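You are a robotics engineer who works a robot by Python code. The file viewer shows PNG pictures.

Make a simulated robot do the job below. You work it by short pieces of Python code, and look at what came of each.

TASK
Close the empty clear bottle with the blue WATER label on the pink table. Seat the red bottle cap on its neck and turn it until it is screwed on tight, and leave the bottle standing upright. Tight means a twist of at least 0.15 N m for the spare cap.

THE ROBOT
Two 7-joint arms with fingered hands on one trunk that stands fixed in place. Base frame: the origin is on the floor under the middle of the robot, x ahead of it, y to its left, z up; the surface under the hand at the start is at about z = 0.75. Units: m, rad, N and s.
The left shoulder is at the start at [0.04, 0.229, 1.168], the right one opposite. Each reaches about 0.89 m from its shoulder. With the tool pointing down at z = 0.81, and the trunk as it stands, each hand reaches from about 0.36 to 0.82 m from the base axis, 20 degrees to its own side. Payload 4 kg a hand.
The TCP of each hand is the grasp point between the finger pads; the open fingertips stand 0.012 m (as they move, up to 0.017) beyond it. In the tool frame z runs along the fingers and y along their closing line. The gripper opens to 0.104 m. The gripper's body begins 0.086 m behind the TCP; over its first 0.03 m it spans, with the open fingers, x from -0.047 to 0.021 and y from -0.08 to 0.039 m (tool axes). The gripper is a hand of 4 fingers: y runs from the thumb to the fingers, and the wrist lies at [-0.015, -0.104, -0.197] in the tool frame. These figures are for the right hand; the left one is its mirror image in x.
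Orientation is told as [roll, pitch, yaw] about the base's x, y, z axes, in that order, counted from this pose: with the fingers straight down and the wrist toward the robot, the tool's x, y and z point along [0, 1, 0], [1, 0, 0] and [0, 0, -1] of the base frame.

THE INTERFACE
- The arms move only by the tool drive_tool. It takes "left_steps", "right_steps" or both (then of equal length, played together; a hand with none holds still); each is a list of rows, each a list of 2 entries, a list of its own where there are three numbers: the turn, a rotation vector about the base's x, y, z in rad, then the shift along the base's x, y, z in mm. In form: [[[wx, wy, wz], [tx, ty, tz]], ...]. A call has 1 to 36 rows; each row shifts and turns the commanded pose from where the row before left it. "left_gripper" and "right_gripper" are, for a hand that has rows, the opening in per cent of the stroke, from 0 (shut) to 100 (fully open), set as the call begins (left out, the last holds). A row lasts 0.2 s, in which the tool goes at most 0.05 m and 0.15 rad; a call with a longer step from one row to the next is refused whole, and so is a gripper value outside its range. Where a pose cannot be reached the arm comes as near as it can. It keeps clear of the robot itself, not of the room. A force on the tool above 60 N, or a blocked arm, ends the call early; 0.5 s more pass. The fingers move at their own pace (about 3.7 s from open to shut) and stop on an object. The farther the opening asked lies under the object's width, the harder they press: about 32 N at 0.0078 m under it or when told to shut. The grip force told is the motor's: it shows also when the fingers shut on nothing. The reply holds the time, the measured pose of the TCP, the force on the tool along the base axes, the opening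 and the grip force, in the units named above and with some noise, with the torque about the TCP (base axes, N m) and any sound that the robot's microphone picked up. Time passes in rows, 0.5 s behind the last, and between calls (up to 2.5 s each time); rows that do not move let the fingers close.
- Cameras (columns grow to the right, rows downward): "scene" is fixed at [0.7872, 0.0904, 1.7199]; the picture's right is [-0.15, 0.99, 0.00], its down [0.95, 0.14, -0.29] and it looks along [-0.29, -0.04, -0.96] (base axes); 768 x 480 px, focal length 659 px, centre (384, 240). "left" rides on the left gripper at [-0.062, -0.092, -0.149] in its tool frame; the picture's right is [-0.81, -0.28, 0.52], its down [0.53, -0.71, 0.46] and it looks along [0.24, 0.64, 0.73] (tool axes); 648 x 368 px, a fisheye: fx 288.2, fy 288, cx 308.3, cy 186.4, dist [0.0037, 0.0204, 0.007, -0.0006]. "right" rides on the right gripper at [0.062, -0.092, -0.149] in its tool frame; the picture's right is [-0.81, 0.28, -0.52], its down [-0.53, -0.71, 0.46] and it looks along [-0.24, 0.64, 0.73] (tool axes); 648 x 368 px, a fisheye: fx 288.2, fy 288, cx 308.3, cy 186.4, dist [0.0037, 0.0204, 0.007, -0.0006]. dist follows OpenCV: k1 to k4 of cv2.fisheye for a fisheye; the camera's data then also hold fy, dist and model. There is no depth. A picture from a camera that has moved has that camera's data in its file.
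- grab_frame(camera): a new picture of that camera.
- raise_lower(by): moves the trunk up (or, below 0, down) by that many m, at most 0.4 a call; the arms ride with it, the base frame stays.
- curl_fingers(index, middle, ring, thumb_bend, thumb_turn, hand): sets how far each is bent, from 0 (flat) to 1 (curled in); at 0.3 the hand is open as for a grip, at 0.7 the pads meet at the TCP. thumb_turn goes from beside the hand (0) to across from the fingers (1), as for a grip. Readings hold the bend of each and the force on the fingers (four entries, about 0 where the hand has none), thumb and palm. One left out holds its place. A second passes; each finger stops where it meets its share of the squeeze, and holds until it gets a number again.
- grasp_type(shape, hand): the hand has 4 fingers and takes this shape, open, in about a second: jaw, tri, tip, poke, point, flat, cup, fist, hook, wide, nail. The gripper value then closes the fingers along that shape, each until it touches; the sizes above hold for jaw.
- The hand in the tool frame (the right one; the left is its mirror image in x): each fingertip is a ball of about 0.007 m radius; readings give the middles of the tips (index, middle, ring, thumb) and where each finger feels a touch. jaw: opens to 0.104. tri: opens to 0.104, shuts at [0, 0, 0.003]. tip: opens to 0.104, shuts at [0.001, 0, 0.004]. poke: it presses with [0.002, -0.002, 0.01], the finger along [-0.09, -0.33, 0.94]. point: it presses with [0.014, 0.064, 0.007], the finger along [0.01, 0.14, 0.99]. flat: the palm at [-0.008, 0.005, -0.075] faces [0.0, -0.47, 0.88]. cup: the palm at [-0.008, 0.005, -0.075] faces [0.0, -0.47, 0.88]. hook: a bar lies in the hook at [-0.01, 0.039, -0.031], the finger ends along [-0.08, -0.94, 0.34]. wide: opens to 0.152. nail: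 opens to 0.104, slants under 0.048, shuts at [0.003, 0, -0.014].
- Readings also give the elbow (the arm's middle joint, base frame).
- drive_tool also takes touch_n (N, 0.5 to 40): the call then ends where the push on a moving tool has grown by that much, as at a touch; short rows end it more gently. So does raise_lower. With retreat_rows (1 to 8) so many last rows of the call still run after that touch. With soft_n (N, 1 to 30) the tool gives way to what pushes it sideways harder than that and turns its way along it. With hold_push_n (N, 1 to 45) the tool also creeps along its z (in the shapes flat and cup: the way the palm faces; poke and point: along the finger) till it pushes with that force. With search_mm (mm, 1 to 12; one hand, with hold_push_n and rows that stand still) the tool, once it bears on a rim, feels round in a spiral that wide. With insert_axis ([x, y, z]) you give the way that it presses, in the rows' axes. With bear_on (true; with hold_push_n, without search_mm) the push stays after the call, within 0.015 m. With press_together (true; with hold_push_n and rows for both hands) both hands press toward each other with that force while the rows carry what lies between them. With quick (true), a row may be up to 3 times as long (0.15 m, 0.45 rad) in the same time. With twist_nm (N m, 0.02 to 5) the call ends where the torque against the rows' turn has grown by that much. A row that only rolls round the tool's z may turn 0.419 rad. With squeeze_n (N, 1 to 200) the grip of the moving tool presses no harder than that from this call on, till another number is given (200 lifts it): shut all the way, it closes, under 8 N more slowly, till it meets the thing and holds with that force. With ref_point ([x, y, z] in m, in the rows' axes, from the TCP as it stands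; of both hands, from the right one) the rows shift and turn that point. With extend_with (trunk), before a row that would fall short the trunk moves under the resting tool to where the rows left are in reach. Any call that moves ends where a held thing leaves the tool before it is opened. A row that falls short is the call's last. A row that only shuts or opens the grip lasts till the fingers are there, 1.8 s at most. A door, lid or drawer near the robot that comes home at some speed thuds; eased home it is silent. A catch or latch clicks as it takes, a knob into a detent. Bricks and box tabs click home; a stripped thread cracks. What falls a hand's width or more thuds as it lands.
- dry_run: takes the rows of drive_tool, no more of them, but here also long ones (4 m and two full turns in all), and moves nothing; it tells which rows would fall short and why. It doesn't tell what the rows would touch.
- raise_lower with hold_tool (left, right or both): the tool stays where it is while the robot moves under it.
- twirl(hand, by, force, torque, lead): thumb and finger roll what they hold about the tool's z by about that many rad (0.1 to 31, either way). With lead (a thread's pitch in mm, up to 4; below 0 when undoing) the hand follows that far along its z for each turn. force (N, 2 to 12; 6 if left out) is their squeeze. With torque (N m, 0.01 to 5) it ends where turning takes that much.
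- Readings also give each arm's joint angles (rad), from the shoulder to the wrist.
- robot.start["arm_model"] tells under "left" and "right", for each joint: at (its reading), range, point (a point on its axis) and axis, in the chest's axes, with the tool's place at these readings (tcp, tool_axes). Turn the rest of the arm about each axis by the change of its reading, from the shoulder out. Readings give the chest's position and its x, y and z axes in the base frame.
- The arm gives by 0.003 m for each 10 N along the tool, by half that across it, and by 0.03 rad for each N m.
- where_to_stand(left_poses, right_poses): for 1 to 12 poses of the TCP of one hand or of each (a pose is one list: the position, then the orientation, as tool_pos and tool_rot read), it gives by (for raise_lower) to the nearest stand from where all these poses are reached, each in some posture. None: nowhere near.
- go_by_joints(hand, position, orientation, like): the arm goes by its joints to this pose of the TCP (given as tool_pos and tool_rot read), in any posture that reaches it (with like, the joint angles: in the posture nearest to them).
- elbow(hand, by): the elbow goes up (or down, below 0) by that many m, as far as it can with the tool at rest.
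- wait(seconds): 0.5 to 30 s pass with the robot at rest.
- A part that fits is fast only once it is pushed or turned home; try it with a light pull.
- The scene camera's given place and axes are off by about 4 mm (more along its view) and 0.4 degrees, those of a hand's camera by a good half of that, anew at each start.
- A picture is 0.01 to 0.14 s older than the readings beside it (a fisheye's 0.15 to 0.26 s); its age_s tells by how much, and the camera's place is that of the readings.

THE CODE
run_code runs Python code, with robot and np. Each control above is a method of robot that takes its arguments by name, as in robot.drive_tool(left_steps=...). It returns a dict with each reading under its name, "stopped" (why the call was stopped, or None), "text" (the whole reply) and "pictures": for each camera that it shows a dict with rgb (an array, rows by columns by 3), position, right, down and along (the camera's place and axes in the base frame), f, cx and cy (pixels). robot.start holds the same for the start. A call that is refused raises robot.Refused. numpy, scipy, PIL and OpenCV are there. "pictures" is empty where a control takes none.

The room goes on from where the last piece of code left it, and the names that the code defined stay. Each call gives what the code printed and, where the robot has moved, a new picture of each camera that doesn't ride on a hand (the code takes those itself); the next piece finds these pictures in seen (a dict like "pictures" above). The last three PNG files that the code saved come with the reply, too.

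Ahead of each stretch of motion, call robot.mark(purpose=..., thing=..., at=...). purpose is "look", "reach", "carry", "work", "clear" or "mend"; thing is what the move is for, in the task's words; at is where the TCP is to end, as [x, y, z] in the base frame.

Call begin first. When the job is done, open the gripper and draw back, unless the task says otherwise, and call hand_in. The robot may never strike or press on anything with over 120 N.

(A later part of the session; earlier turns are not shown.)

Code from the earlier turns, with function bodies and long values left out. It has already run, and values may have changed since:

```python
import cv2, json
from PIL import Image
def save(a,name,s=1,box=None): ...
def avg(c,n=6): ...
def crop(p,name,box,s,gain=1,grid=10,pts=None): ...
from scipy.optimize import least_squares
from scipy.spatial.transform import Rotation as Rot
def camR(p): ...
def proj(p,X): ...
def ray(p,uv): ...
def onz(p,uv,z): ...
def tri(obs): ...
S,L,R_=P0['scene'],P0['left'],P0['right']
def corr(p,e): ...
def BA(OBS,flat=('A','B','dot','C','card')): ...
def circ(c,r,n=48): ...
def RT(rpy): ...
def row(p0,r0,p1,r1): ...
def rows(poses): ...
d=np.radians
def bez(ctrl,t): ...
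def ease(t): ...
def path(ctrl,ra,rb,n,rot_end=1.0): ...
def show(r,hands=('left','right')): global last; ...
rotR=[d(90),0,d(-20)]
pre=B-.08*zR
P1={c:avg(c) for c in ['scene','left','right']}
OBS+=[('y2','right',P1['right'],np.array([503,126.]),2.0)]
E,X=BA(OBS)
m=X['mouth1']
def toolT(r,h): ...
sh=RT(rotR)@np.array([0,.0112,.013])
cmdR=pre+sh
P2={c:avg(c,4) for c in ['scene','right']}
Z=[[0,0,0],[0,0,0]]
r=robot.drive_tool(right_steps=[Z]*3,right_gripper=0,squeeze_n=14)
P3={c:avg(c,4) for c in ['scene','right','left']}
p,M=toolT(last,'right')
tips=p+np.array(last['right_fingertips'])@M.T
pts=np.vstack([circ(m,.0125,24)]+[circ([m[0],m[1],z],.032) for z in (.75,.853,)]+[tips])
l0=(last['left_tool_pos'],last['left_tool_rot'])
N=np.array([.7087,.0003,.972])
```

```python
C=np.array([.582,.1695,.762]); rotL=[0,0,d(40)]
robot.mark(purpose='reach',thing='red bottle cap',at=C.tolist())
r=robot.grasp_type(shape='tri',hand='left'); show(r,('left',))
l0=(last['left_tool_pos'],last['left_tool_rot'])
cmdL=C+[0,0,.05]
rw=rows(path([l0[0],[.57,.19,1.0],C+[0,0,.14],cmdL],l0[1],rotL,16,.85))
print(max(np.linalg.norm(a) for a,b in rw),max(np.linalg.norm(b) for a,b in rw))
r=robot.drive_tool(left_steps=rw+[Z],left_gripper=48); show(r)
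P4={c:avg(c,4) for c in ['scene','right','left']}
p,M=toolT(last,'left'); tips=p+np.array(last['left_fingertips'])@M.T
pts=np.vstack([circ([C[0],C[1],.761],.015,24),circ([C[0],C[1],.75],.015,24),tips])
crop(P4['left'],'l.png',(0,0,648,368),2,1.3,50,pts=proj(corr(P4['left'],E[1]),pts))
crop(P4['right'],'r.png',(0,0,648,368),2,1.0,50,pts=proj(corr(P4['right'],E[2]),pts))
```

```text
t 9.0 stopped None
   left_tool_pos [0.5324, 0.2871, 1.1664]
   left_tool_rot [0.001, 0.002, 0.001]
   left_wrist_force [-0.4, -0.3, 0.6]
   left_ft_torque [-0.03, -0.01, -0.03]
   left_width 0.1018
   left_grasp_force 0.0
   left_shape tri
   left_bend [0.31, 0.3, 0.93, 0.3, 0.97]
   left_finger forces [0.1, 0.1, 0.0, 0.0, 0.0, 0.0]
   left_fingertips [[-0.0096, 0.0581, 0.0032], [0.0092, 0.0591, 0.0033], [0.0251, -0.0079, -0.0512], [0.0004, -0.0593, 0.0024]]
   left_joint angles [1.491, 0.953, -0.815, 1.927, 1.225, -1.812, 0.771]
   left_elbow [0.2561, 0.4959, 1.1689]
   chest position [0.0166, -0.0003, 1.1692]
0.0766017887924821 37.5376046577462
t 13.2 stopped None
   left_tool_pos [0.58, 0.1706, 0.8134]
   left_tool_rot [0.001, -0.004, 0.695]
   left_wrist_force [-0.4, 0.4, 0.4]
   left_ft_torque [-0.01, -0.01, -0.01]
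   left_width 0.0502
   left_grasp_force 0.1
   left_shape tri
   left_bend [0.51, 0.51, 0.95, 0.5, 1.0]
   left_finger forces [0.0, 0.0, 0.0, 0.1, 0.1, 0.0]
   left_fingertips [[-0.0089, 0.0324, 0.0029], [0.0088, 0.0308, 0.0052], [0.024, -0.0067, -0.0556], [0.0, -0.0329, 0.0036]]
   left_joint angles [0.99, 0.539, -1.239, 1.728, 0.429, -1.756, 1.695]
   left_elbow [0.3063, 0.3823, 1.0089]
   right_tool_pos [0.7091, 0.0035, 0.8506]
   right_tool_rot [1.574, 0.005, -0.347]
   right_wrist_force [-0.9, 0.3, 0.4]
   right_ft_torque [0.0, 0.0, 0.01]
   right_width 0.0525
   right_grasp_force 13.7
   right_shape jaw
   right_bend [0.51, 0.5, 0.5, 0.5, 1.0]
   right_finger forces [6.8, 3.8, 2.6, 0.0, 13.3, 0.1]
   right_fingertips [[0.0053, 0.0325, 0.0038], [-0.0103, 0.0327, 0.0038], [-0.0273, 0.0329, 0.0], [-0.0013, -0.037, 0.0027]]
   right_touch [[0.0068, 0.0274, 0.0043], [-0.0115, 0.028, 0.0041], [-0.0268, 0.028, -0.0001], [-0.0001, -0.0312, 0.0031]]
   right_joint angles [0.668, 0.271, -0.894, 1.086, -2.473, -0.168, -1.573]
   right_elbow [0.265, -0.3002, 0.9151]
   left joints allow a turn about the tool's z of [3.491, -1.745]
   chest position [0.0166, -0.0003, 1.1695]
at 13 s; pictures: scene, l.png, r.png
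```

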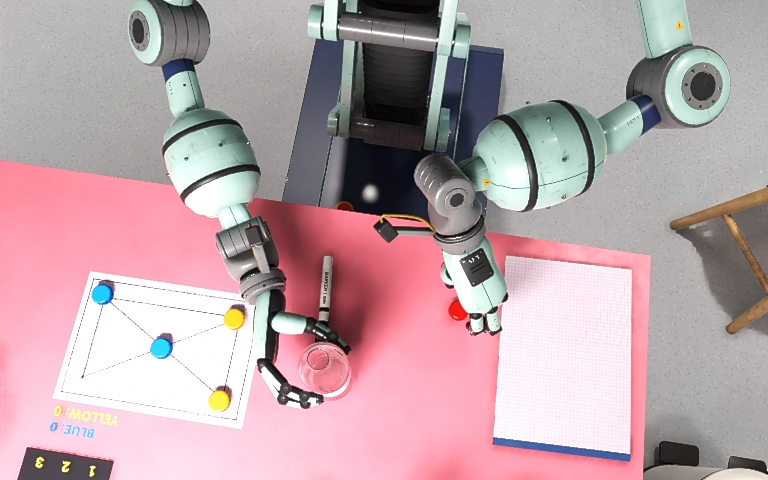

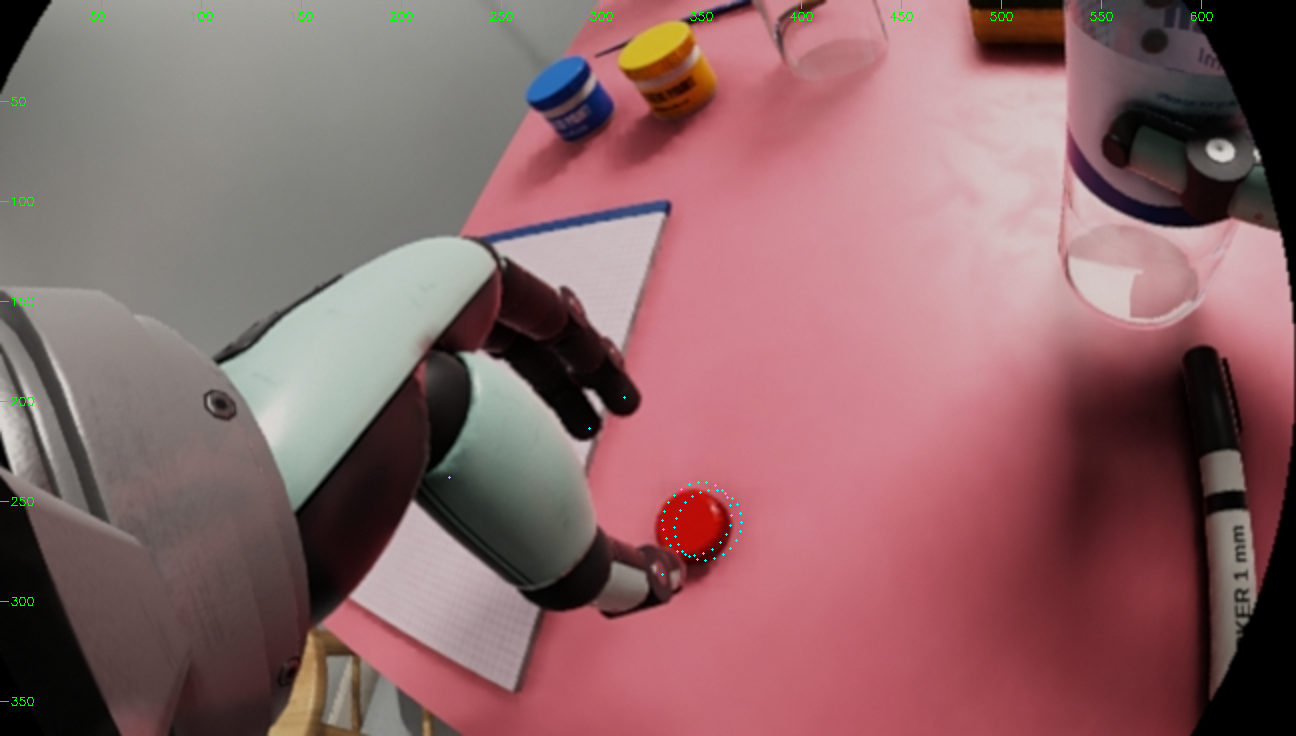

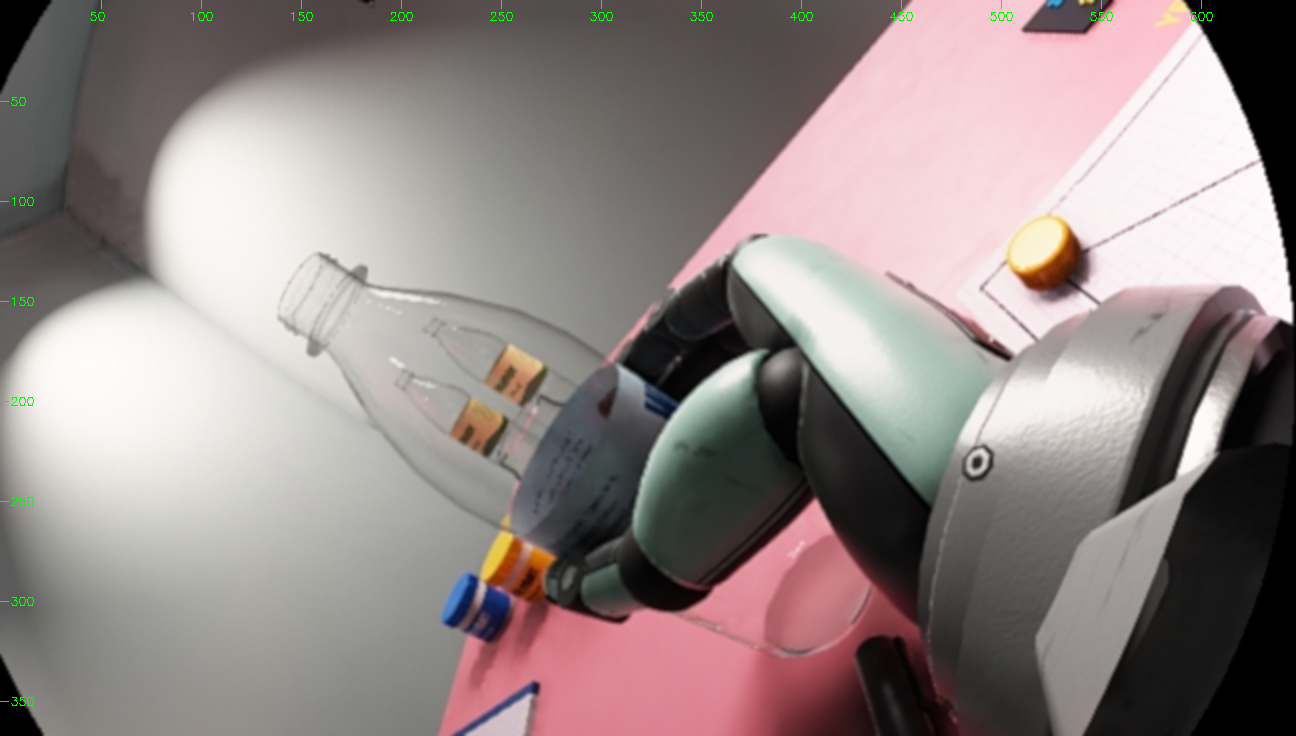

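```python
crop(P4['left'],'l.png',(318,235,378,295),14,1.4,5)
crop(P4['left'],'l2.png',(320,90,350,120),16,1.4,5)
crop(P4['left'],'l3.png',(240,325,270,355),16,1.4,5)
```

```text
at 13 s; pictures: l.png, l2.png, l3.png
```

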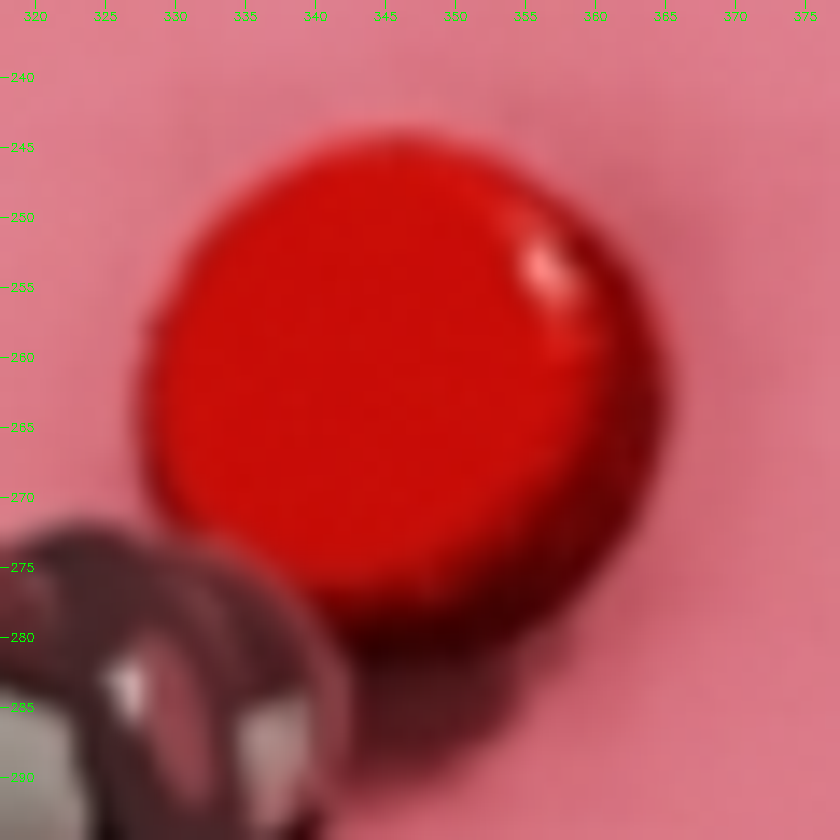

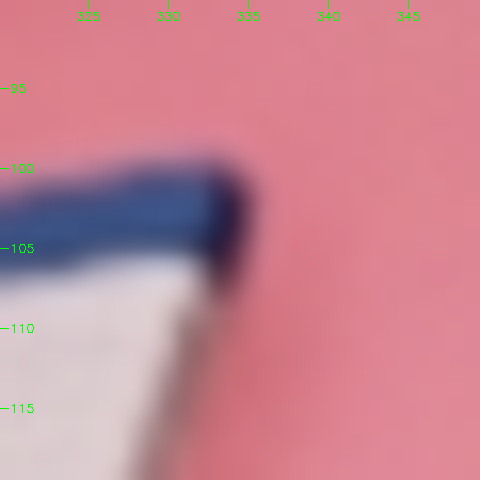

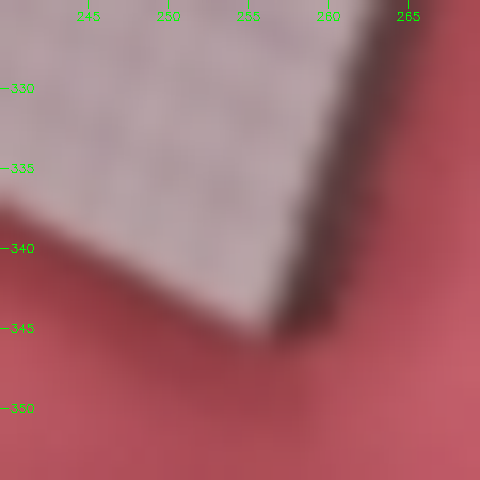

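```python
def c2p(pts,box,s): return np.array(pts,float)/s-.5+np.array(box[:2])
sil4=c2p([(170,522),(143,470),(134,410),(150,320),(195,245),(255,183),(325,143),(400,130),(480,148),(560,200),(630,275),(665,350),(670,410),(655,490),(615,560),(550,622)],(318,235),14)
silS=c2p([(146,440),(180,325),(270,228),(410,185),(555,235),(650,430),(620,560),(540,660),(410,698),(260,650),(175,550)],(442,292),24)
def capmodel(c,rad,h,M=np.eye(3),ch=.0015):
    # c: centre of the open (lower) rim
    return np.vstack([circ([0,0,0],rad,90),circ([0,0,h-ch],rad,90),circ([0,0,h],rad-ch,90)])@M.T+c
from scipy.spatial import ConvexHull
def sd(p,model,pts):
    e=ConvexHull(proj(p,model)).equations
    return (pts@e[:,:2].T+e[:,2]).max(1)
def f(x):
    mm=capmodel(x[:3],x[3],x[4])
    return np.r_[sd(corr(P4['left'],E[1]),mm,sil4),sd(corr(S,E[0]),mm,silS)]
s=least_squares(f,[.582,.17,.75,.015,.011],x_scale=.001,diff_step=1e-5); print(s.x,np.abs(s.fun).max())
OBS2=OBS+[('cap','left',P4['left'],np.array([344.2,260.8]),.7),('pad1','left',P4['left'],np.array([333.3,99.2]),.7)]
E2,X2=BA(OBS2); E=E2
s=least_squares(f,[.582,.17,.75,.015,.011],x_scale=.001,diff_step=1e-5); print(s.x,np.abs(s.fun).max())
crop(P4['left'],'l.png',(318,235,378,295),14,1.4,5,pts=proj(corr(P4['left'],E[1]),capmodel(s.x[:3],s.x[3],s.x[4])))
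crop(P4['scene'],'s.png',(435,285,510,345),12,1.0,5,pts=proj(corr(P4['scene'],E[0]),tips))
```

```text
[0.5798 0.172  0.7493 0.0145 0.013 ] 2.6350715680408427
cost 20.189259304061295 107
[[-0.0011 -0.0001  0.0094  0.0059  0.0011 -0.0044]
 [ 0.0033  0.0007 -0.0005 -0.0007 -0.0024  0.0006]
 [-0.0004  0.0019 -0.0015  0.0009  0.0006  0.0027]]
A [ 0.6039 -0.1101  0.7528] [0.0013 0.0011 0.0022]
B [ 0.7912 -0.11    0.7525] [0.0015 0.0011 0.0022]
dot [ 0.7567 -0.3498  0.7527] [0.0017 0.0018 0.0023]
C [ 0.7918 -0.3831  0.7528] [0.0018 0.0019 0.0023]
pad1 [0.7577 0.2388 0.7567] [0.0012 0.0012 0.0016]
pad2 [0.7505 0.4273 0.7566] [0.0014 0.0019 0.0025]
y1 [ 0.6427 -0.1531  0.7604] [0.0013 0.0012 0.0025]
y2 [ 0.7591 -0.1469  0.7635] [0.0015 0.0012 0.0021]
b [ 0.7008 -0.2469  0.7611] [0.0015 0.0015 0.0027]
card [ 0.8609 -0.2746  0.7528] [0.0018 0.0015 0.0022]
cap [0.5789 0.1689 0.7605] [0.0011 0.0011 0.0019]
mouth [0.7203 0.0692 0.962 ] [0.0011 0.0008 0.0013]
mouth1 [0.7072 0.0021 0.9667] [0.0011 0.0008 0.001 ]
[0.5783 0.1694 0.7508 0.0147 0.0111] 0.6112230427484064
at 13 s; pictures: l.png, s.png
```

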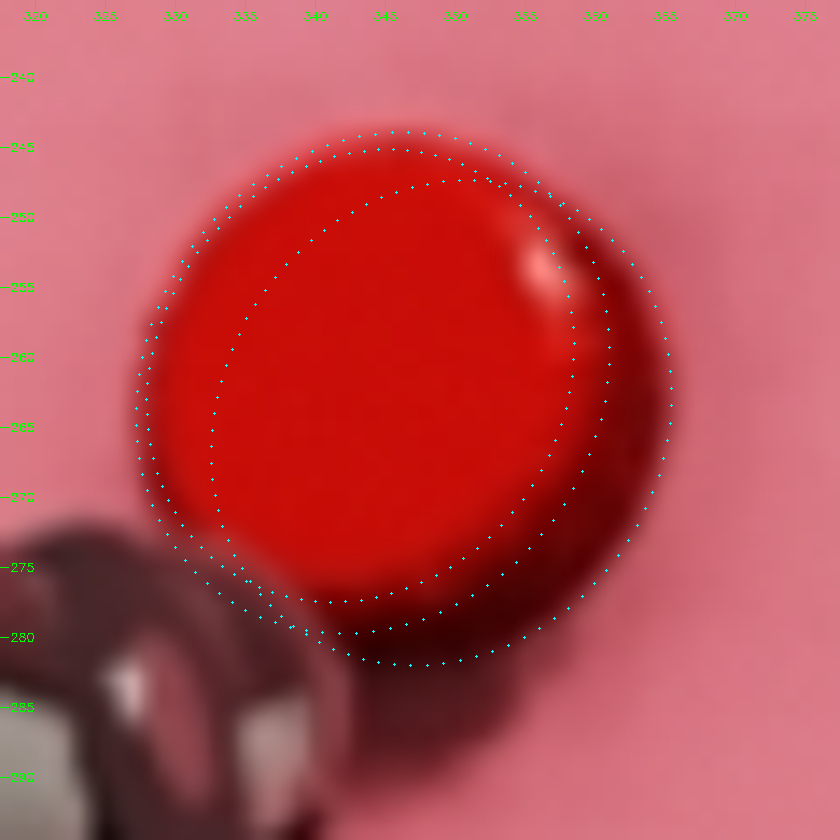

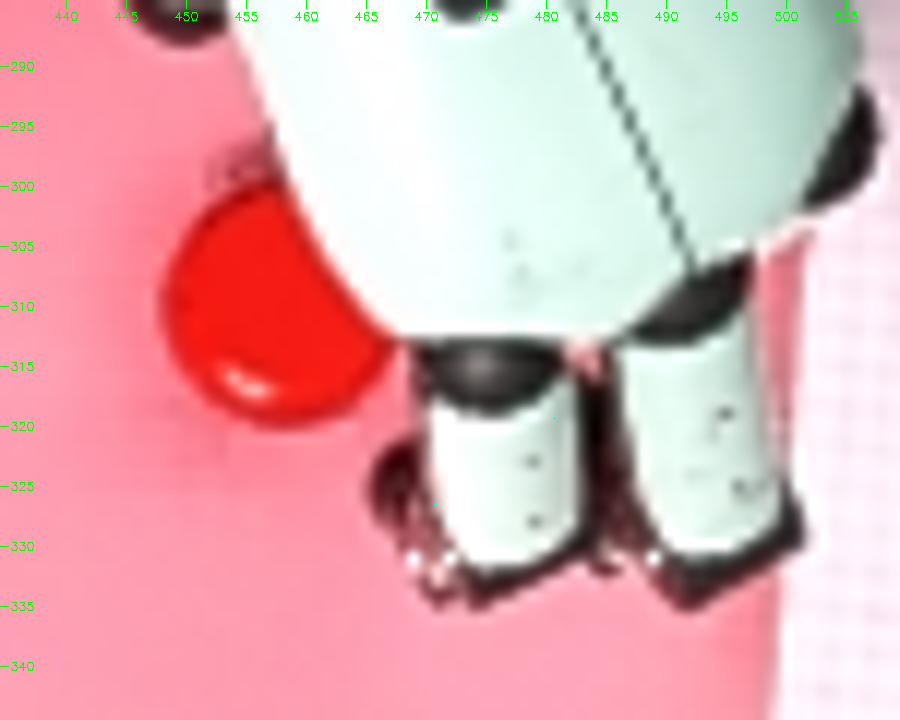

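```python
def T(x,y,z): return [[0,0,0],[float(x),float(y),float(z)]]
rw=[T(-1.5/9,-.8/9,-4.9)]*9+[T(0,0,-2)]+[T(0,0,-.8)]*13
r=robot.drive_tool(left_steps=rw,left_gripper=40,touch_n=2.0); show(r,('left',))
P5={c:avg(c,4) for c in ['left']}
p,M=toolT(last,'left'); tips=p+np.array(last['left_fingertips'])@M.T
crop(P5['left'],'l.png',(270,180,370,300),8,1.5,10,pts=proj(corr(P5['left'],E[1]),np.vstack([tips,capmodel(s.x[:3],s.x[3],s.x[4])[::3]])))
```

```text
t 17.4 stopped stopped in row 18 (left hand): the force on the tool changed by as much as was asked; the commanded pose now lies on the row's line, as far along as the tool got
   left_tool_pos [0.5789, 0.17, 0.7624]
   left_tool_rot [0.001, -0.003, 0.695]
   left_wrist_force [-1.2, 0.0, 0.1]
   left_ft_torque [0.0, 0.0, -0.01]
   left_width 0.0403
   left_grasp_force 0.1
   left_shape tri
   left_bend [0.54, 0.54, 0.95, 0.55, 1.0]
   left_finger forces [0.1, 0.0, 0.1, 0.0, 0.3, 0.0]
   left_fingertips [[-0.0078, 0.028, 0.0044], [0.0093, 0.0284, 0.0043], [0.024, -0.0067, -0.0556], [0.0002, -0.0292, 0.0029]]
   left_touch [None, None, None, [-0.004, -0.0329, 0.0107]]
   left_joint angles [0.934, 0.518, -1.288, 1.646, 0.374, -1.658, 1.73]
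   left_elbow [0.2985, 0.3751, 0.9888]
   left joints allow a turn about the tool's z of [3.142, -1.745]
   chest position [0.0166, -0.0003, 1.1692]
   stopped in row 18 (left hand) the force on the tool changed by as much as was asked; the commanded pose now lies on the row's line, as far along as the tool got
at 17 s; pictures: scene, l.png
```

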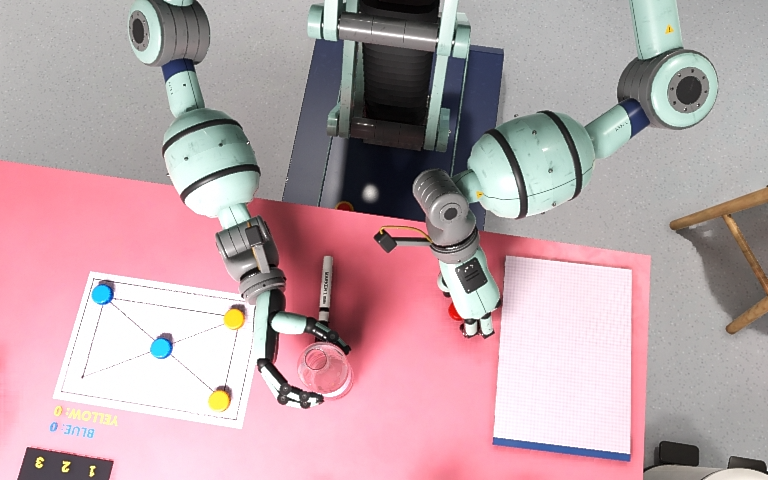

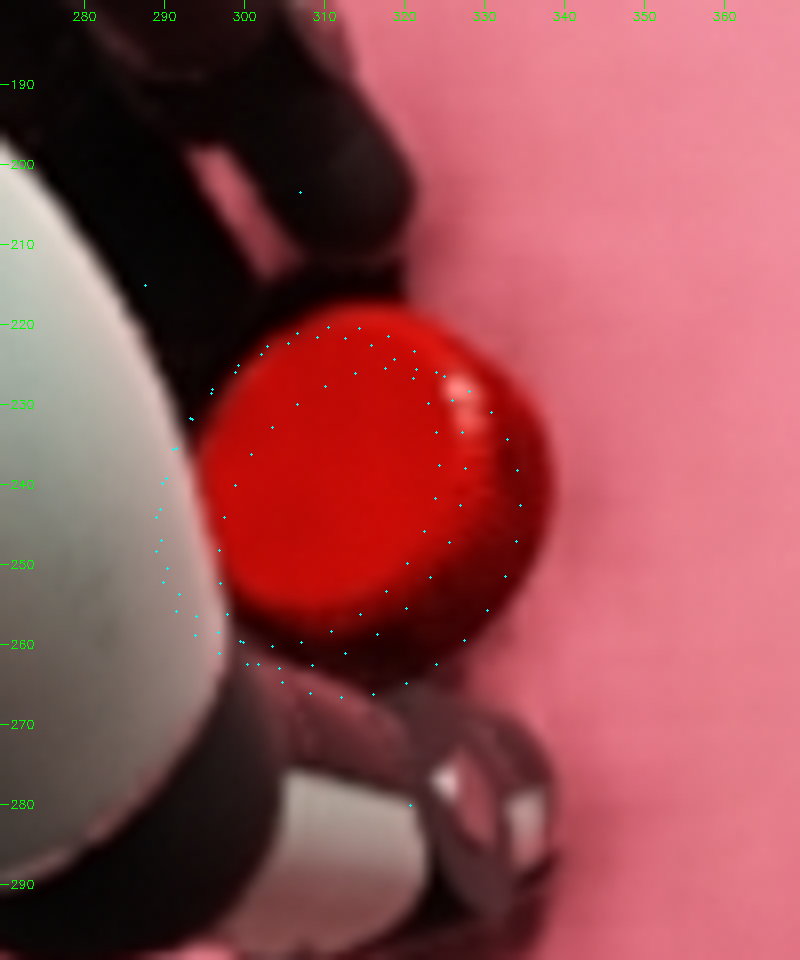

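```python
r=robot.drive_tool(left_steps=[T(0,0,.3),Z,Z,Z],left_gripper=0,squeeze_n=12); show(r)
P5={c:avg(c,4) for c in ['left']}
p,M=toolT(last,'left'); tips=p+np.array(last['left_fingertips'])@M.T
crop(P5['left'],'l.png',(270,180,370,300),8,1.5,10,pts=proj(corr(P5['left'],E[1]),tips))
```

```text
t 19.7 stopped None
   left_tool_pos [0.5798, 0.1695, 0.762]
   left_tool_rot [0.001, -0.003, 0.695]
   left_wrist_force [0.0, 0.8, -0.2]
   left_mean force [-0.03, -0.2, 0.37]
   left_ft_torque [-0.01, -0.01, -0.03]
   left_width 0.0207
   left_grasp_force 10.1
   left_shape tri
   left_bend [0.63, 0.62, 1.0, 0.61, 1.0]
   left_finger forces [6.3, 4.1, 0.0, 0.0, 9.8, 0.0]
   left_fingertips [[-0.0094, 0.0162, 0.0035], [0.0091, 0.0176, 0.0037], [0.0251, -0.0048, -0.0646], [-0.0006, -0.0207, 0.003]]
   left_touch [[-0.0061, 0.0113, 0.0029], [0.0072, 0.0125, 0.0033], None, [0.0005, -0.015, 0.004]]
   left_joint angles [0.935, 0.52, -1.286, 1.648, 0.375, -1.658, 1.728]
   left_elbow [0.2972, 0.3754, 0.9871]
   right_tool_pos [0.7094, 0.0032, 0.8503]
   right_tool_rot [1.574, 0.003, -0.347]
   right_wrist_force [-0.4, -0.4, -0.4]
   right_mean force [-0.04, -0.01, -0.01]
   right_ft_torque [-0.02, -0.06, 0.05]
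   right_width 0.0523
   right_grasp_force 14.0
   right_shape jaw
   right_bend [0.51, 0.51, 0.51, 0.49, 1.0]
   right_finger forces [6.7, 3.4, 2.4, 0.0, 12.4, 0.1]
   right_fingertips [[0.0047, 0.0318, 0.0041], [-0.0103, 0.0327, 0.0038], [-0.0276, 0.0332, 0.0008], [0.0005, -0.0374, 0.0028]]
   right_touch [[0.0052, 0.0273, 0.0037], [-0.0111, 0.0269, 0.0047], [-0.0279, 0.0274, 0.0], [0.0, -0.0317, 0.0035]]
   right_joint angles [0.668, 0.272, -0.894, 1.089, -2.473, -0.166, -1.571]
   right_elbow [0.264, -0.2971, 0.9132]
   left joints allow a turn about the tool's z of [3.142, -1.745]
   chest position [0.0167, -0.0003, 1.1692]
at 20 s; pictures: scene, l.png
```

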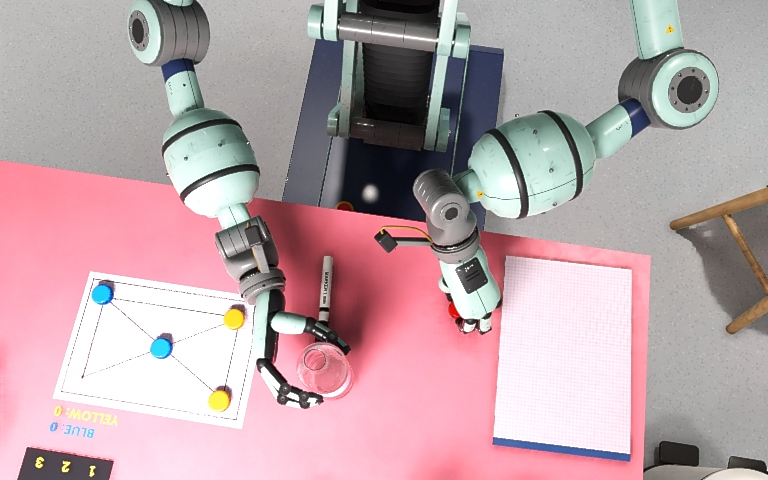

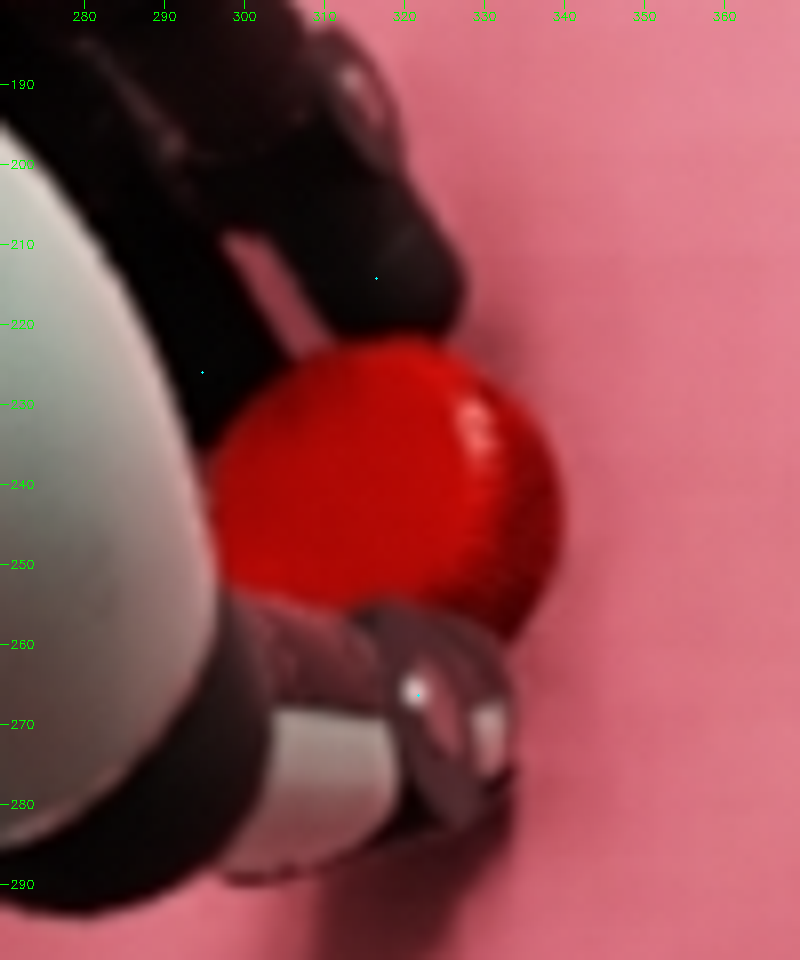

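```python
p0=np.array([.5794,.1697,.7623]); H=np.array([.7075,.0015,.987])
rw=rows(path([p0,p0+[0,0,.19],[.675,.045,1.04],H],rotL,rotL,18))
print(max(np.linalg.norm(b) for a,b in rw), robot.dry_run(left_steps=rw)['text'])
robot.mark(purpose='carry',thing='red bottle cap',at=[.7075,.0015,.970])
r=robot.drive_tool(left_steps=rw+[Z]); show(r)
P6={c:avg(c,4) for c in ['left','right','scene']}
p,M=toolT(last,'left'); tips=p+np.array(last['left_fingertips'])@M.T
crop(P6['left'],'l.png',(270,180,400,310),7,1.3,10)
crop(P6['right'],'r.png',(80,80,210,190),8,1,10)
```

```text
33.194846926080395 every row is in reach
left fingertips at the last pose, as now bent (base frame): [[0.725, 0.004, 0.983], [0.715, 0.019, 0.983], [0.687, 0.016, 1.052], [0.691, -0.013, 0.984]]
t 24.0 stopped None
   left_tool_pos [0.7061, 0.0006, 0.9879]
   left_tool_rot [0.005, 0.002, 0.698]
   left_wrist_force [0.6, 0.1, 0.4]
   left_ft_torque [0.0, -0.04, -0.01]
   left_width 0.0208
   left_grasp_force 12.0
   left_shape tri
   left_bend [0.63, 0.63, 1.0, 0.61, 1.0]
   left_finger forces [6.5, 4.6, 0.0, 0.1, 9.7, 0.1]
   left_fingertips [[-0.0094, 0.0162, 0.0035], [0.0084, 0.017, 0.0044], [0.0258, -0.0041, -0.066], [-0.0006, -0.0199, 0.003]]
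   left_touch [[-0.0061, 0.0112, 0.0046], [0.0067, 0.0125, 0.0039], None, [0.0017, -0.0166, 0.0049]]
   left_joint angles [1.546, -0.082, -1.407, 0.824, 0.78, -1.667, 1.527]
   left_elbow [0.3821, 0.1744, 1.1646]
   right_tool_pos [0.7093, 0.003, 0.8502]
   right_tool_rot [1.574, 0.003, -0.347]
   right_wrist_force [-0.1, -0.3, 1.1]
   right_ft_torque [0.03, -0.02, -0.02]
   right_width 0.0522
   right_grasp_force 14.5
   right_shape jaw
   right_bend [0.51, 0.5, 0.51, 0.49, 1.0]
   right_finger forces [6.7, 3.3, 2.8, 0.0, 12.6, 0.0]
   right_fingertips [[0.0063, 0.0325, 0.005], [-0.0099, 0.0324, 0.0039], [-0.0266, 0.033, 0.0001], [0.0005, -0.0374, 0.0028]]
   right_touch [[0.0053, 0.0274, 0.0038], [-0.0111, 0.0271, 0.0035], [-0.0282, 0.0279, 0.0004], [0.0003, -0.0322, 0.003]]
   right_joint angles [0.668, 0.272, -0.894, 1.089, -2.471, -0.166, -1.573]
   right_elbow [0.264, -0.2971, 0.9132]
   left joints allow a turn about the tool's z of [1.92, -0.175]
   chest position [0.0168, -0.0004, 1.1691]
at 24 s; pictures: scene, l.png, r.png
```

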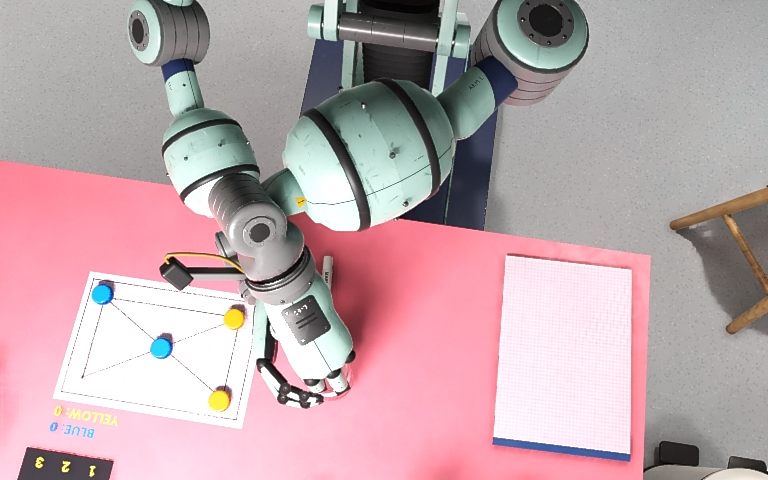

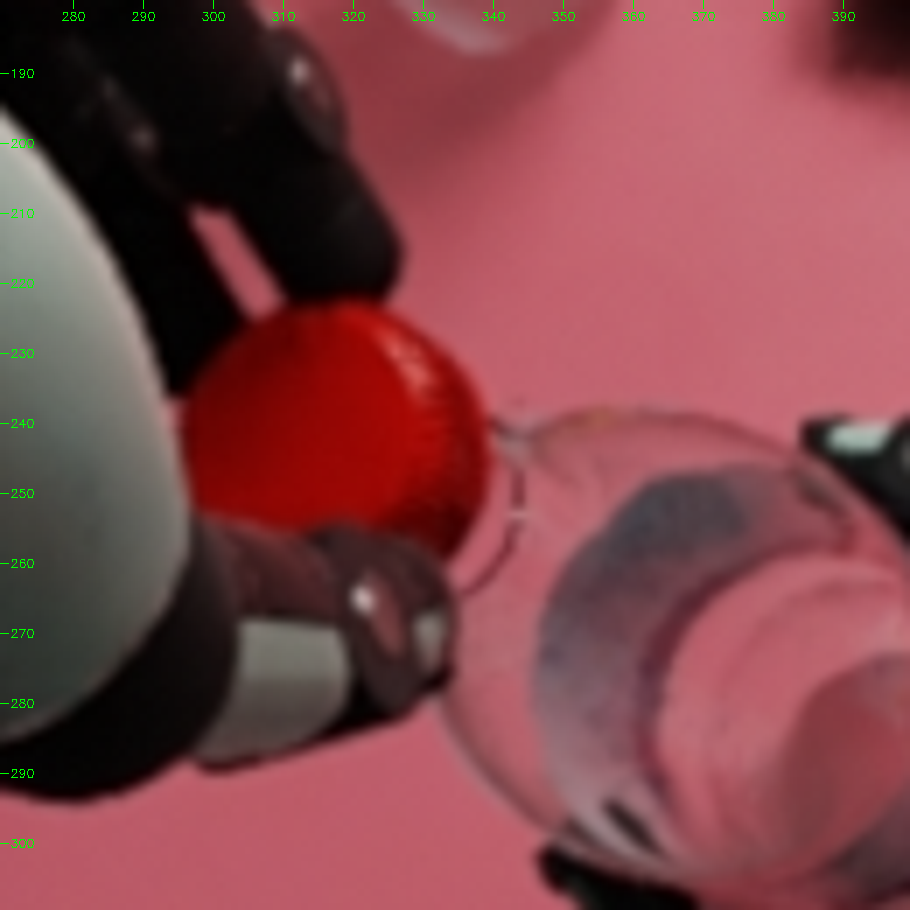

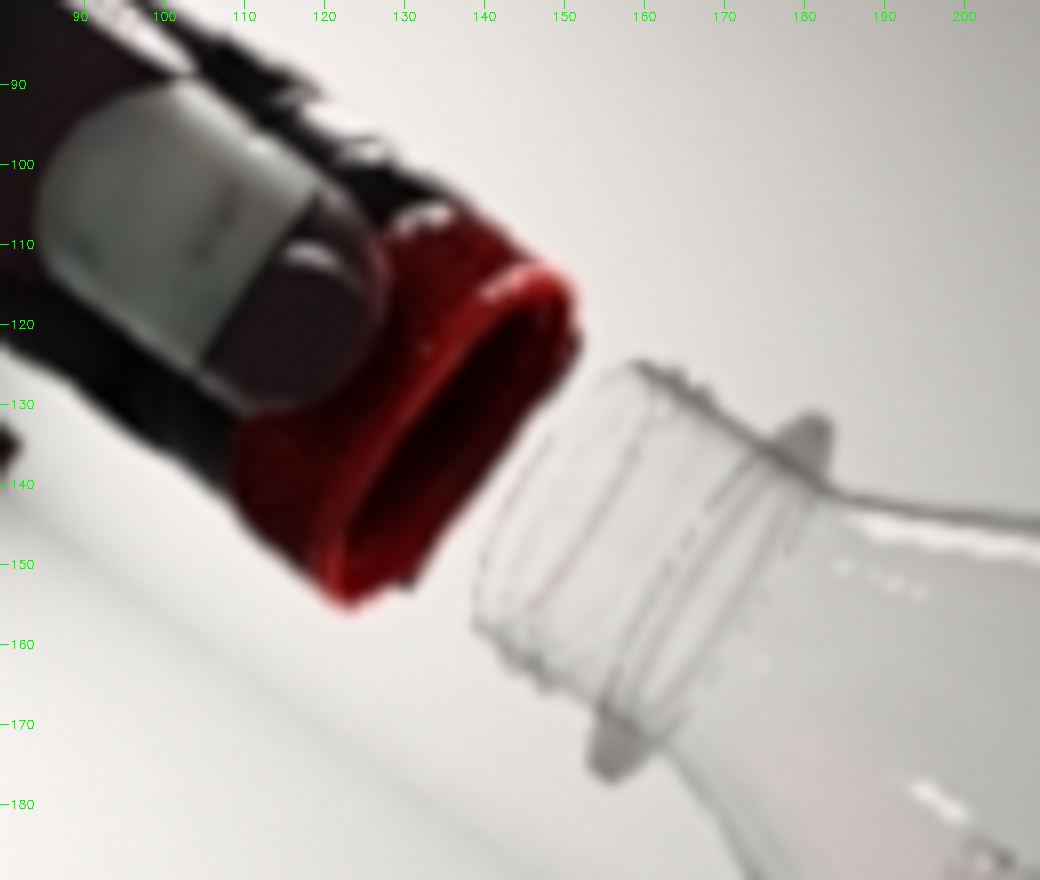

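```python
def rect(p,c,name,half=.035,n=840,gain=1,pts=None,gamma=1):
    # straightened view: plane through c, facing the camera, z up
    v=np.array(c)-p['position']; v/=np.linalg.norm(v); a=np.cross(v,[0,0,1]); a/=np.linalg.norm(a); b=np.cross(v,a)
    g=(np.arange(n)-n/2)/(n/2)*half; U,V=np.meshgrid(g,g)
    uv=proj(p,(np.array(c)+U[...,None]*a+V[...,None]*b).reshape(-1,3)).reshape(n,n,2).astype(np.float32)
    im=cv2.remap(np.asarray(p['rgb'],np.float32),uv[...,0],uv[...,1],cv2.INTER_CUBIC)
    im=(255*np.clip(im*gain/255,0,1)**gamma).astype(np.uint8)
    D=np.linalg.norm(np.array(c)-p['position'])
    q=dict(position=p['position'],right=a,down=b,along=v,f=D*n/2/half,cx=n/2,cy=n/2)
    if pts is not None:
        for w in proj(q,pts): cv2.circle(im,(int(round(w[0])),int(round(w[1]))),1,(0,255,255),-1)
    Image.fromarray(im).save(name); return q
E1,_=BA(OBS); E=(E1+E2)/2
Nc=np.array([.7065,.0005,.968])
qR=rect(corr(P6['right'],E[2]),Nc,'r.png',gamma=.8)
qL=rect(corr(P6['left'],E[1]),Nc,'l.png',gain=1.4,gamma=.8)
qB=rect(corr(P6['right'],E[2]),[.7065,.0005,.911],'b.png',half=.17,n=1000)
```

```text
cost 13.433351701990587 103
[[-0.0002  0.0001  0.0046  0.0022 -0.0007 -0.0025]
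 [ 0.0008 -0.0005 -0.0004 -0.0012 -0.0018  0.0004]
 [ 0.0015  0.0003 -0.0005 -0.0006  0.0023  0.0013]]
A [ 0.6072 -0.1122  0.7488] [0.0019 0.0013 0.0026]
B [ 0.7962 -0.1124  0.7484] [0.0024 0.0013 0.0026]
dot [ 0.7612 -0.3544  0.7487] [0.0024 0.0022 0.0026]
C [ 0.7966 -0.3882  0.7488] [0.0026 0.0024 0.0026]
pad1 [0.7633 0.24   0.7491] [0.0023 0.0015 0.0028]
pad2 [0.7558 0.4306 0.7504] [0.0024 0.0023 0.0031]
y1 [ 0.6463 -0.1556  0.7563] [0.002  0.0014 0.0028]
y2 [ 0.7638 -0.1495  0.7597] [0.0023 0.0014 0.0024]
b [ 0.7048 -0.2503  0.7573] [0.0022 0.0018 0.0029]
card [ 0.8665 -0.2786  0.7488] [0.0027 0.0019 0.0026]
cap [0.5821 0.1694 0.7544] [0.0018 0.0012 0.0028]
mouth [0.7242 0.0689 0.9601] [0.0018 0.0009 0.0014]
mouth1 [0.7108 0.0016 0.9657] [0.0017 0.0009 0.001 ]
at 24 s; pictures: r.png, l.png, b.png
```

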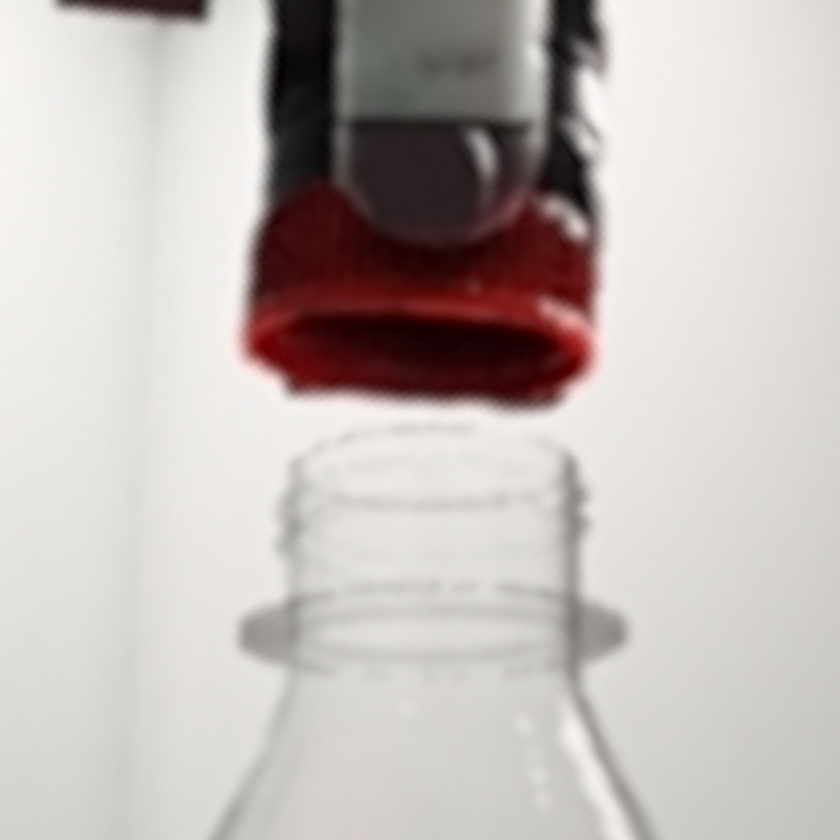

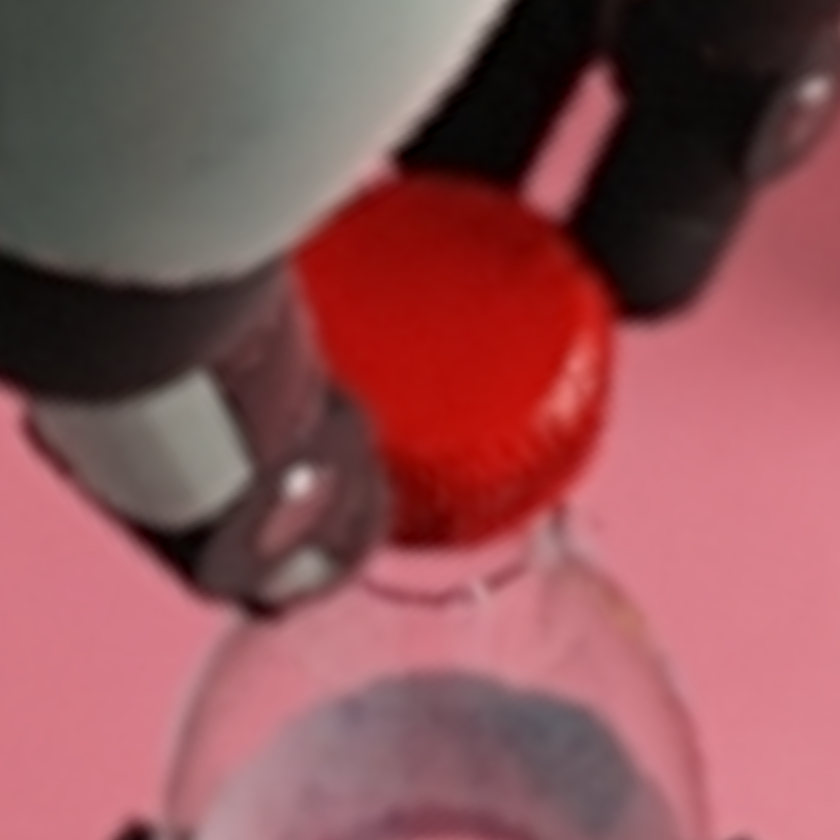

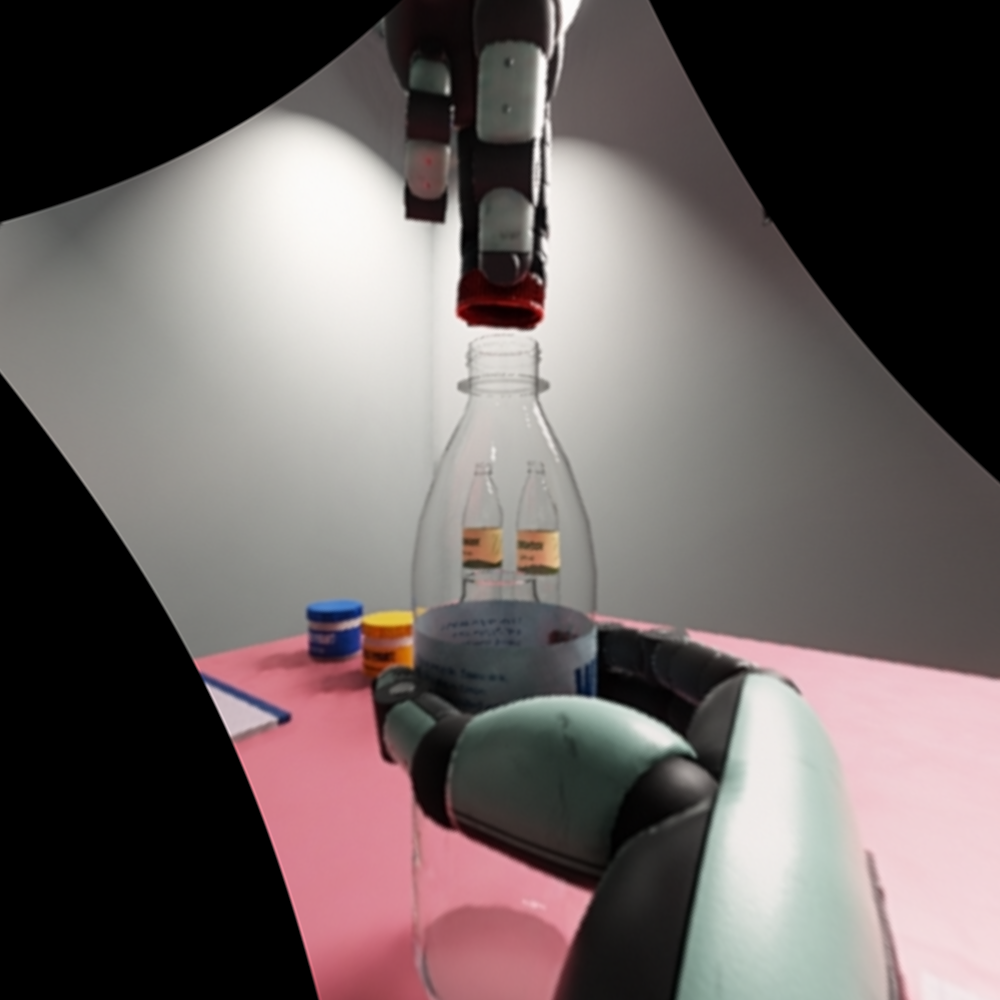

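```python
mR=np.array([(291,467),(330,442),(400,428),(470,429),(540,443),(573,465),(520,496),(440,505),(350,497)],float)
mL=np.array([(365,585),(400,597),(430,600),(465,594),(500,580),(525,562)],float)
cR=np.array([(245,345),(270,372),(350,395),(420,400),(570,380),(596,355),(250,290),(255,245),(600,250),(597,300),(300,193)],float)
cL=np.array([(400,545),(450,549),(500,535),(550,500),(590,450),(610,390),(614,330),(595,265),(555,218),(500,185),(440,172),(385,180)],float)
sm=least_squares(lambda x:np.r_[sd(qR,circ(x[:3],x[3],120),mR),sd(qL,circ(x[:3],x[3],120),mL)],[.707,0,.964,.012],x_scale=.001,diff_step=1e-5)
print(sm.x,np.abs(sm.fun).max())
def cm(x): return capmodel(x[:3],x[3],x[4],Rot.from_rotvec([x[5]-1,x[6]-1,0]).as_matrix())
sc=least_squares(lambda x:np.r_[sd(qR,cm(x),cR),sd(qL,cm(x),cL)],[.707,0.001,.975,.0147,.011,1,1],x_scale=[.001]*5+[.05]*2)
print(sc.x,np.abs(sc.fun).max()); print('offset mm',(sm.x[:3]-sc.x[:3])*1000)
pts=np.vstack([circ(sm.x[:3],sm.x[3]),cm(sc.x)[::2]])
rect(corr(P6['right'],E[2]),Nc,'r.png',gamma=.8,pts=pts); _=rect(corr(P6['left'],E[1]),Nc,'l.png',gain=1.4,gamma=.8,pts=pts)
```

```text
[ 0.7055 -0.002   0.9629  0.0115] 5.509784922592075
[ 0.7064 -0.0002  0.974   0.0149  0.0105  1.0363  0.9773] 5.9817711731885765
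offset mm [ -0.8305  -1.8111 -11.0462]
at 24 s; pictures: r.png, l.png
```

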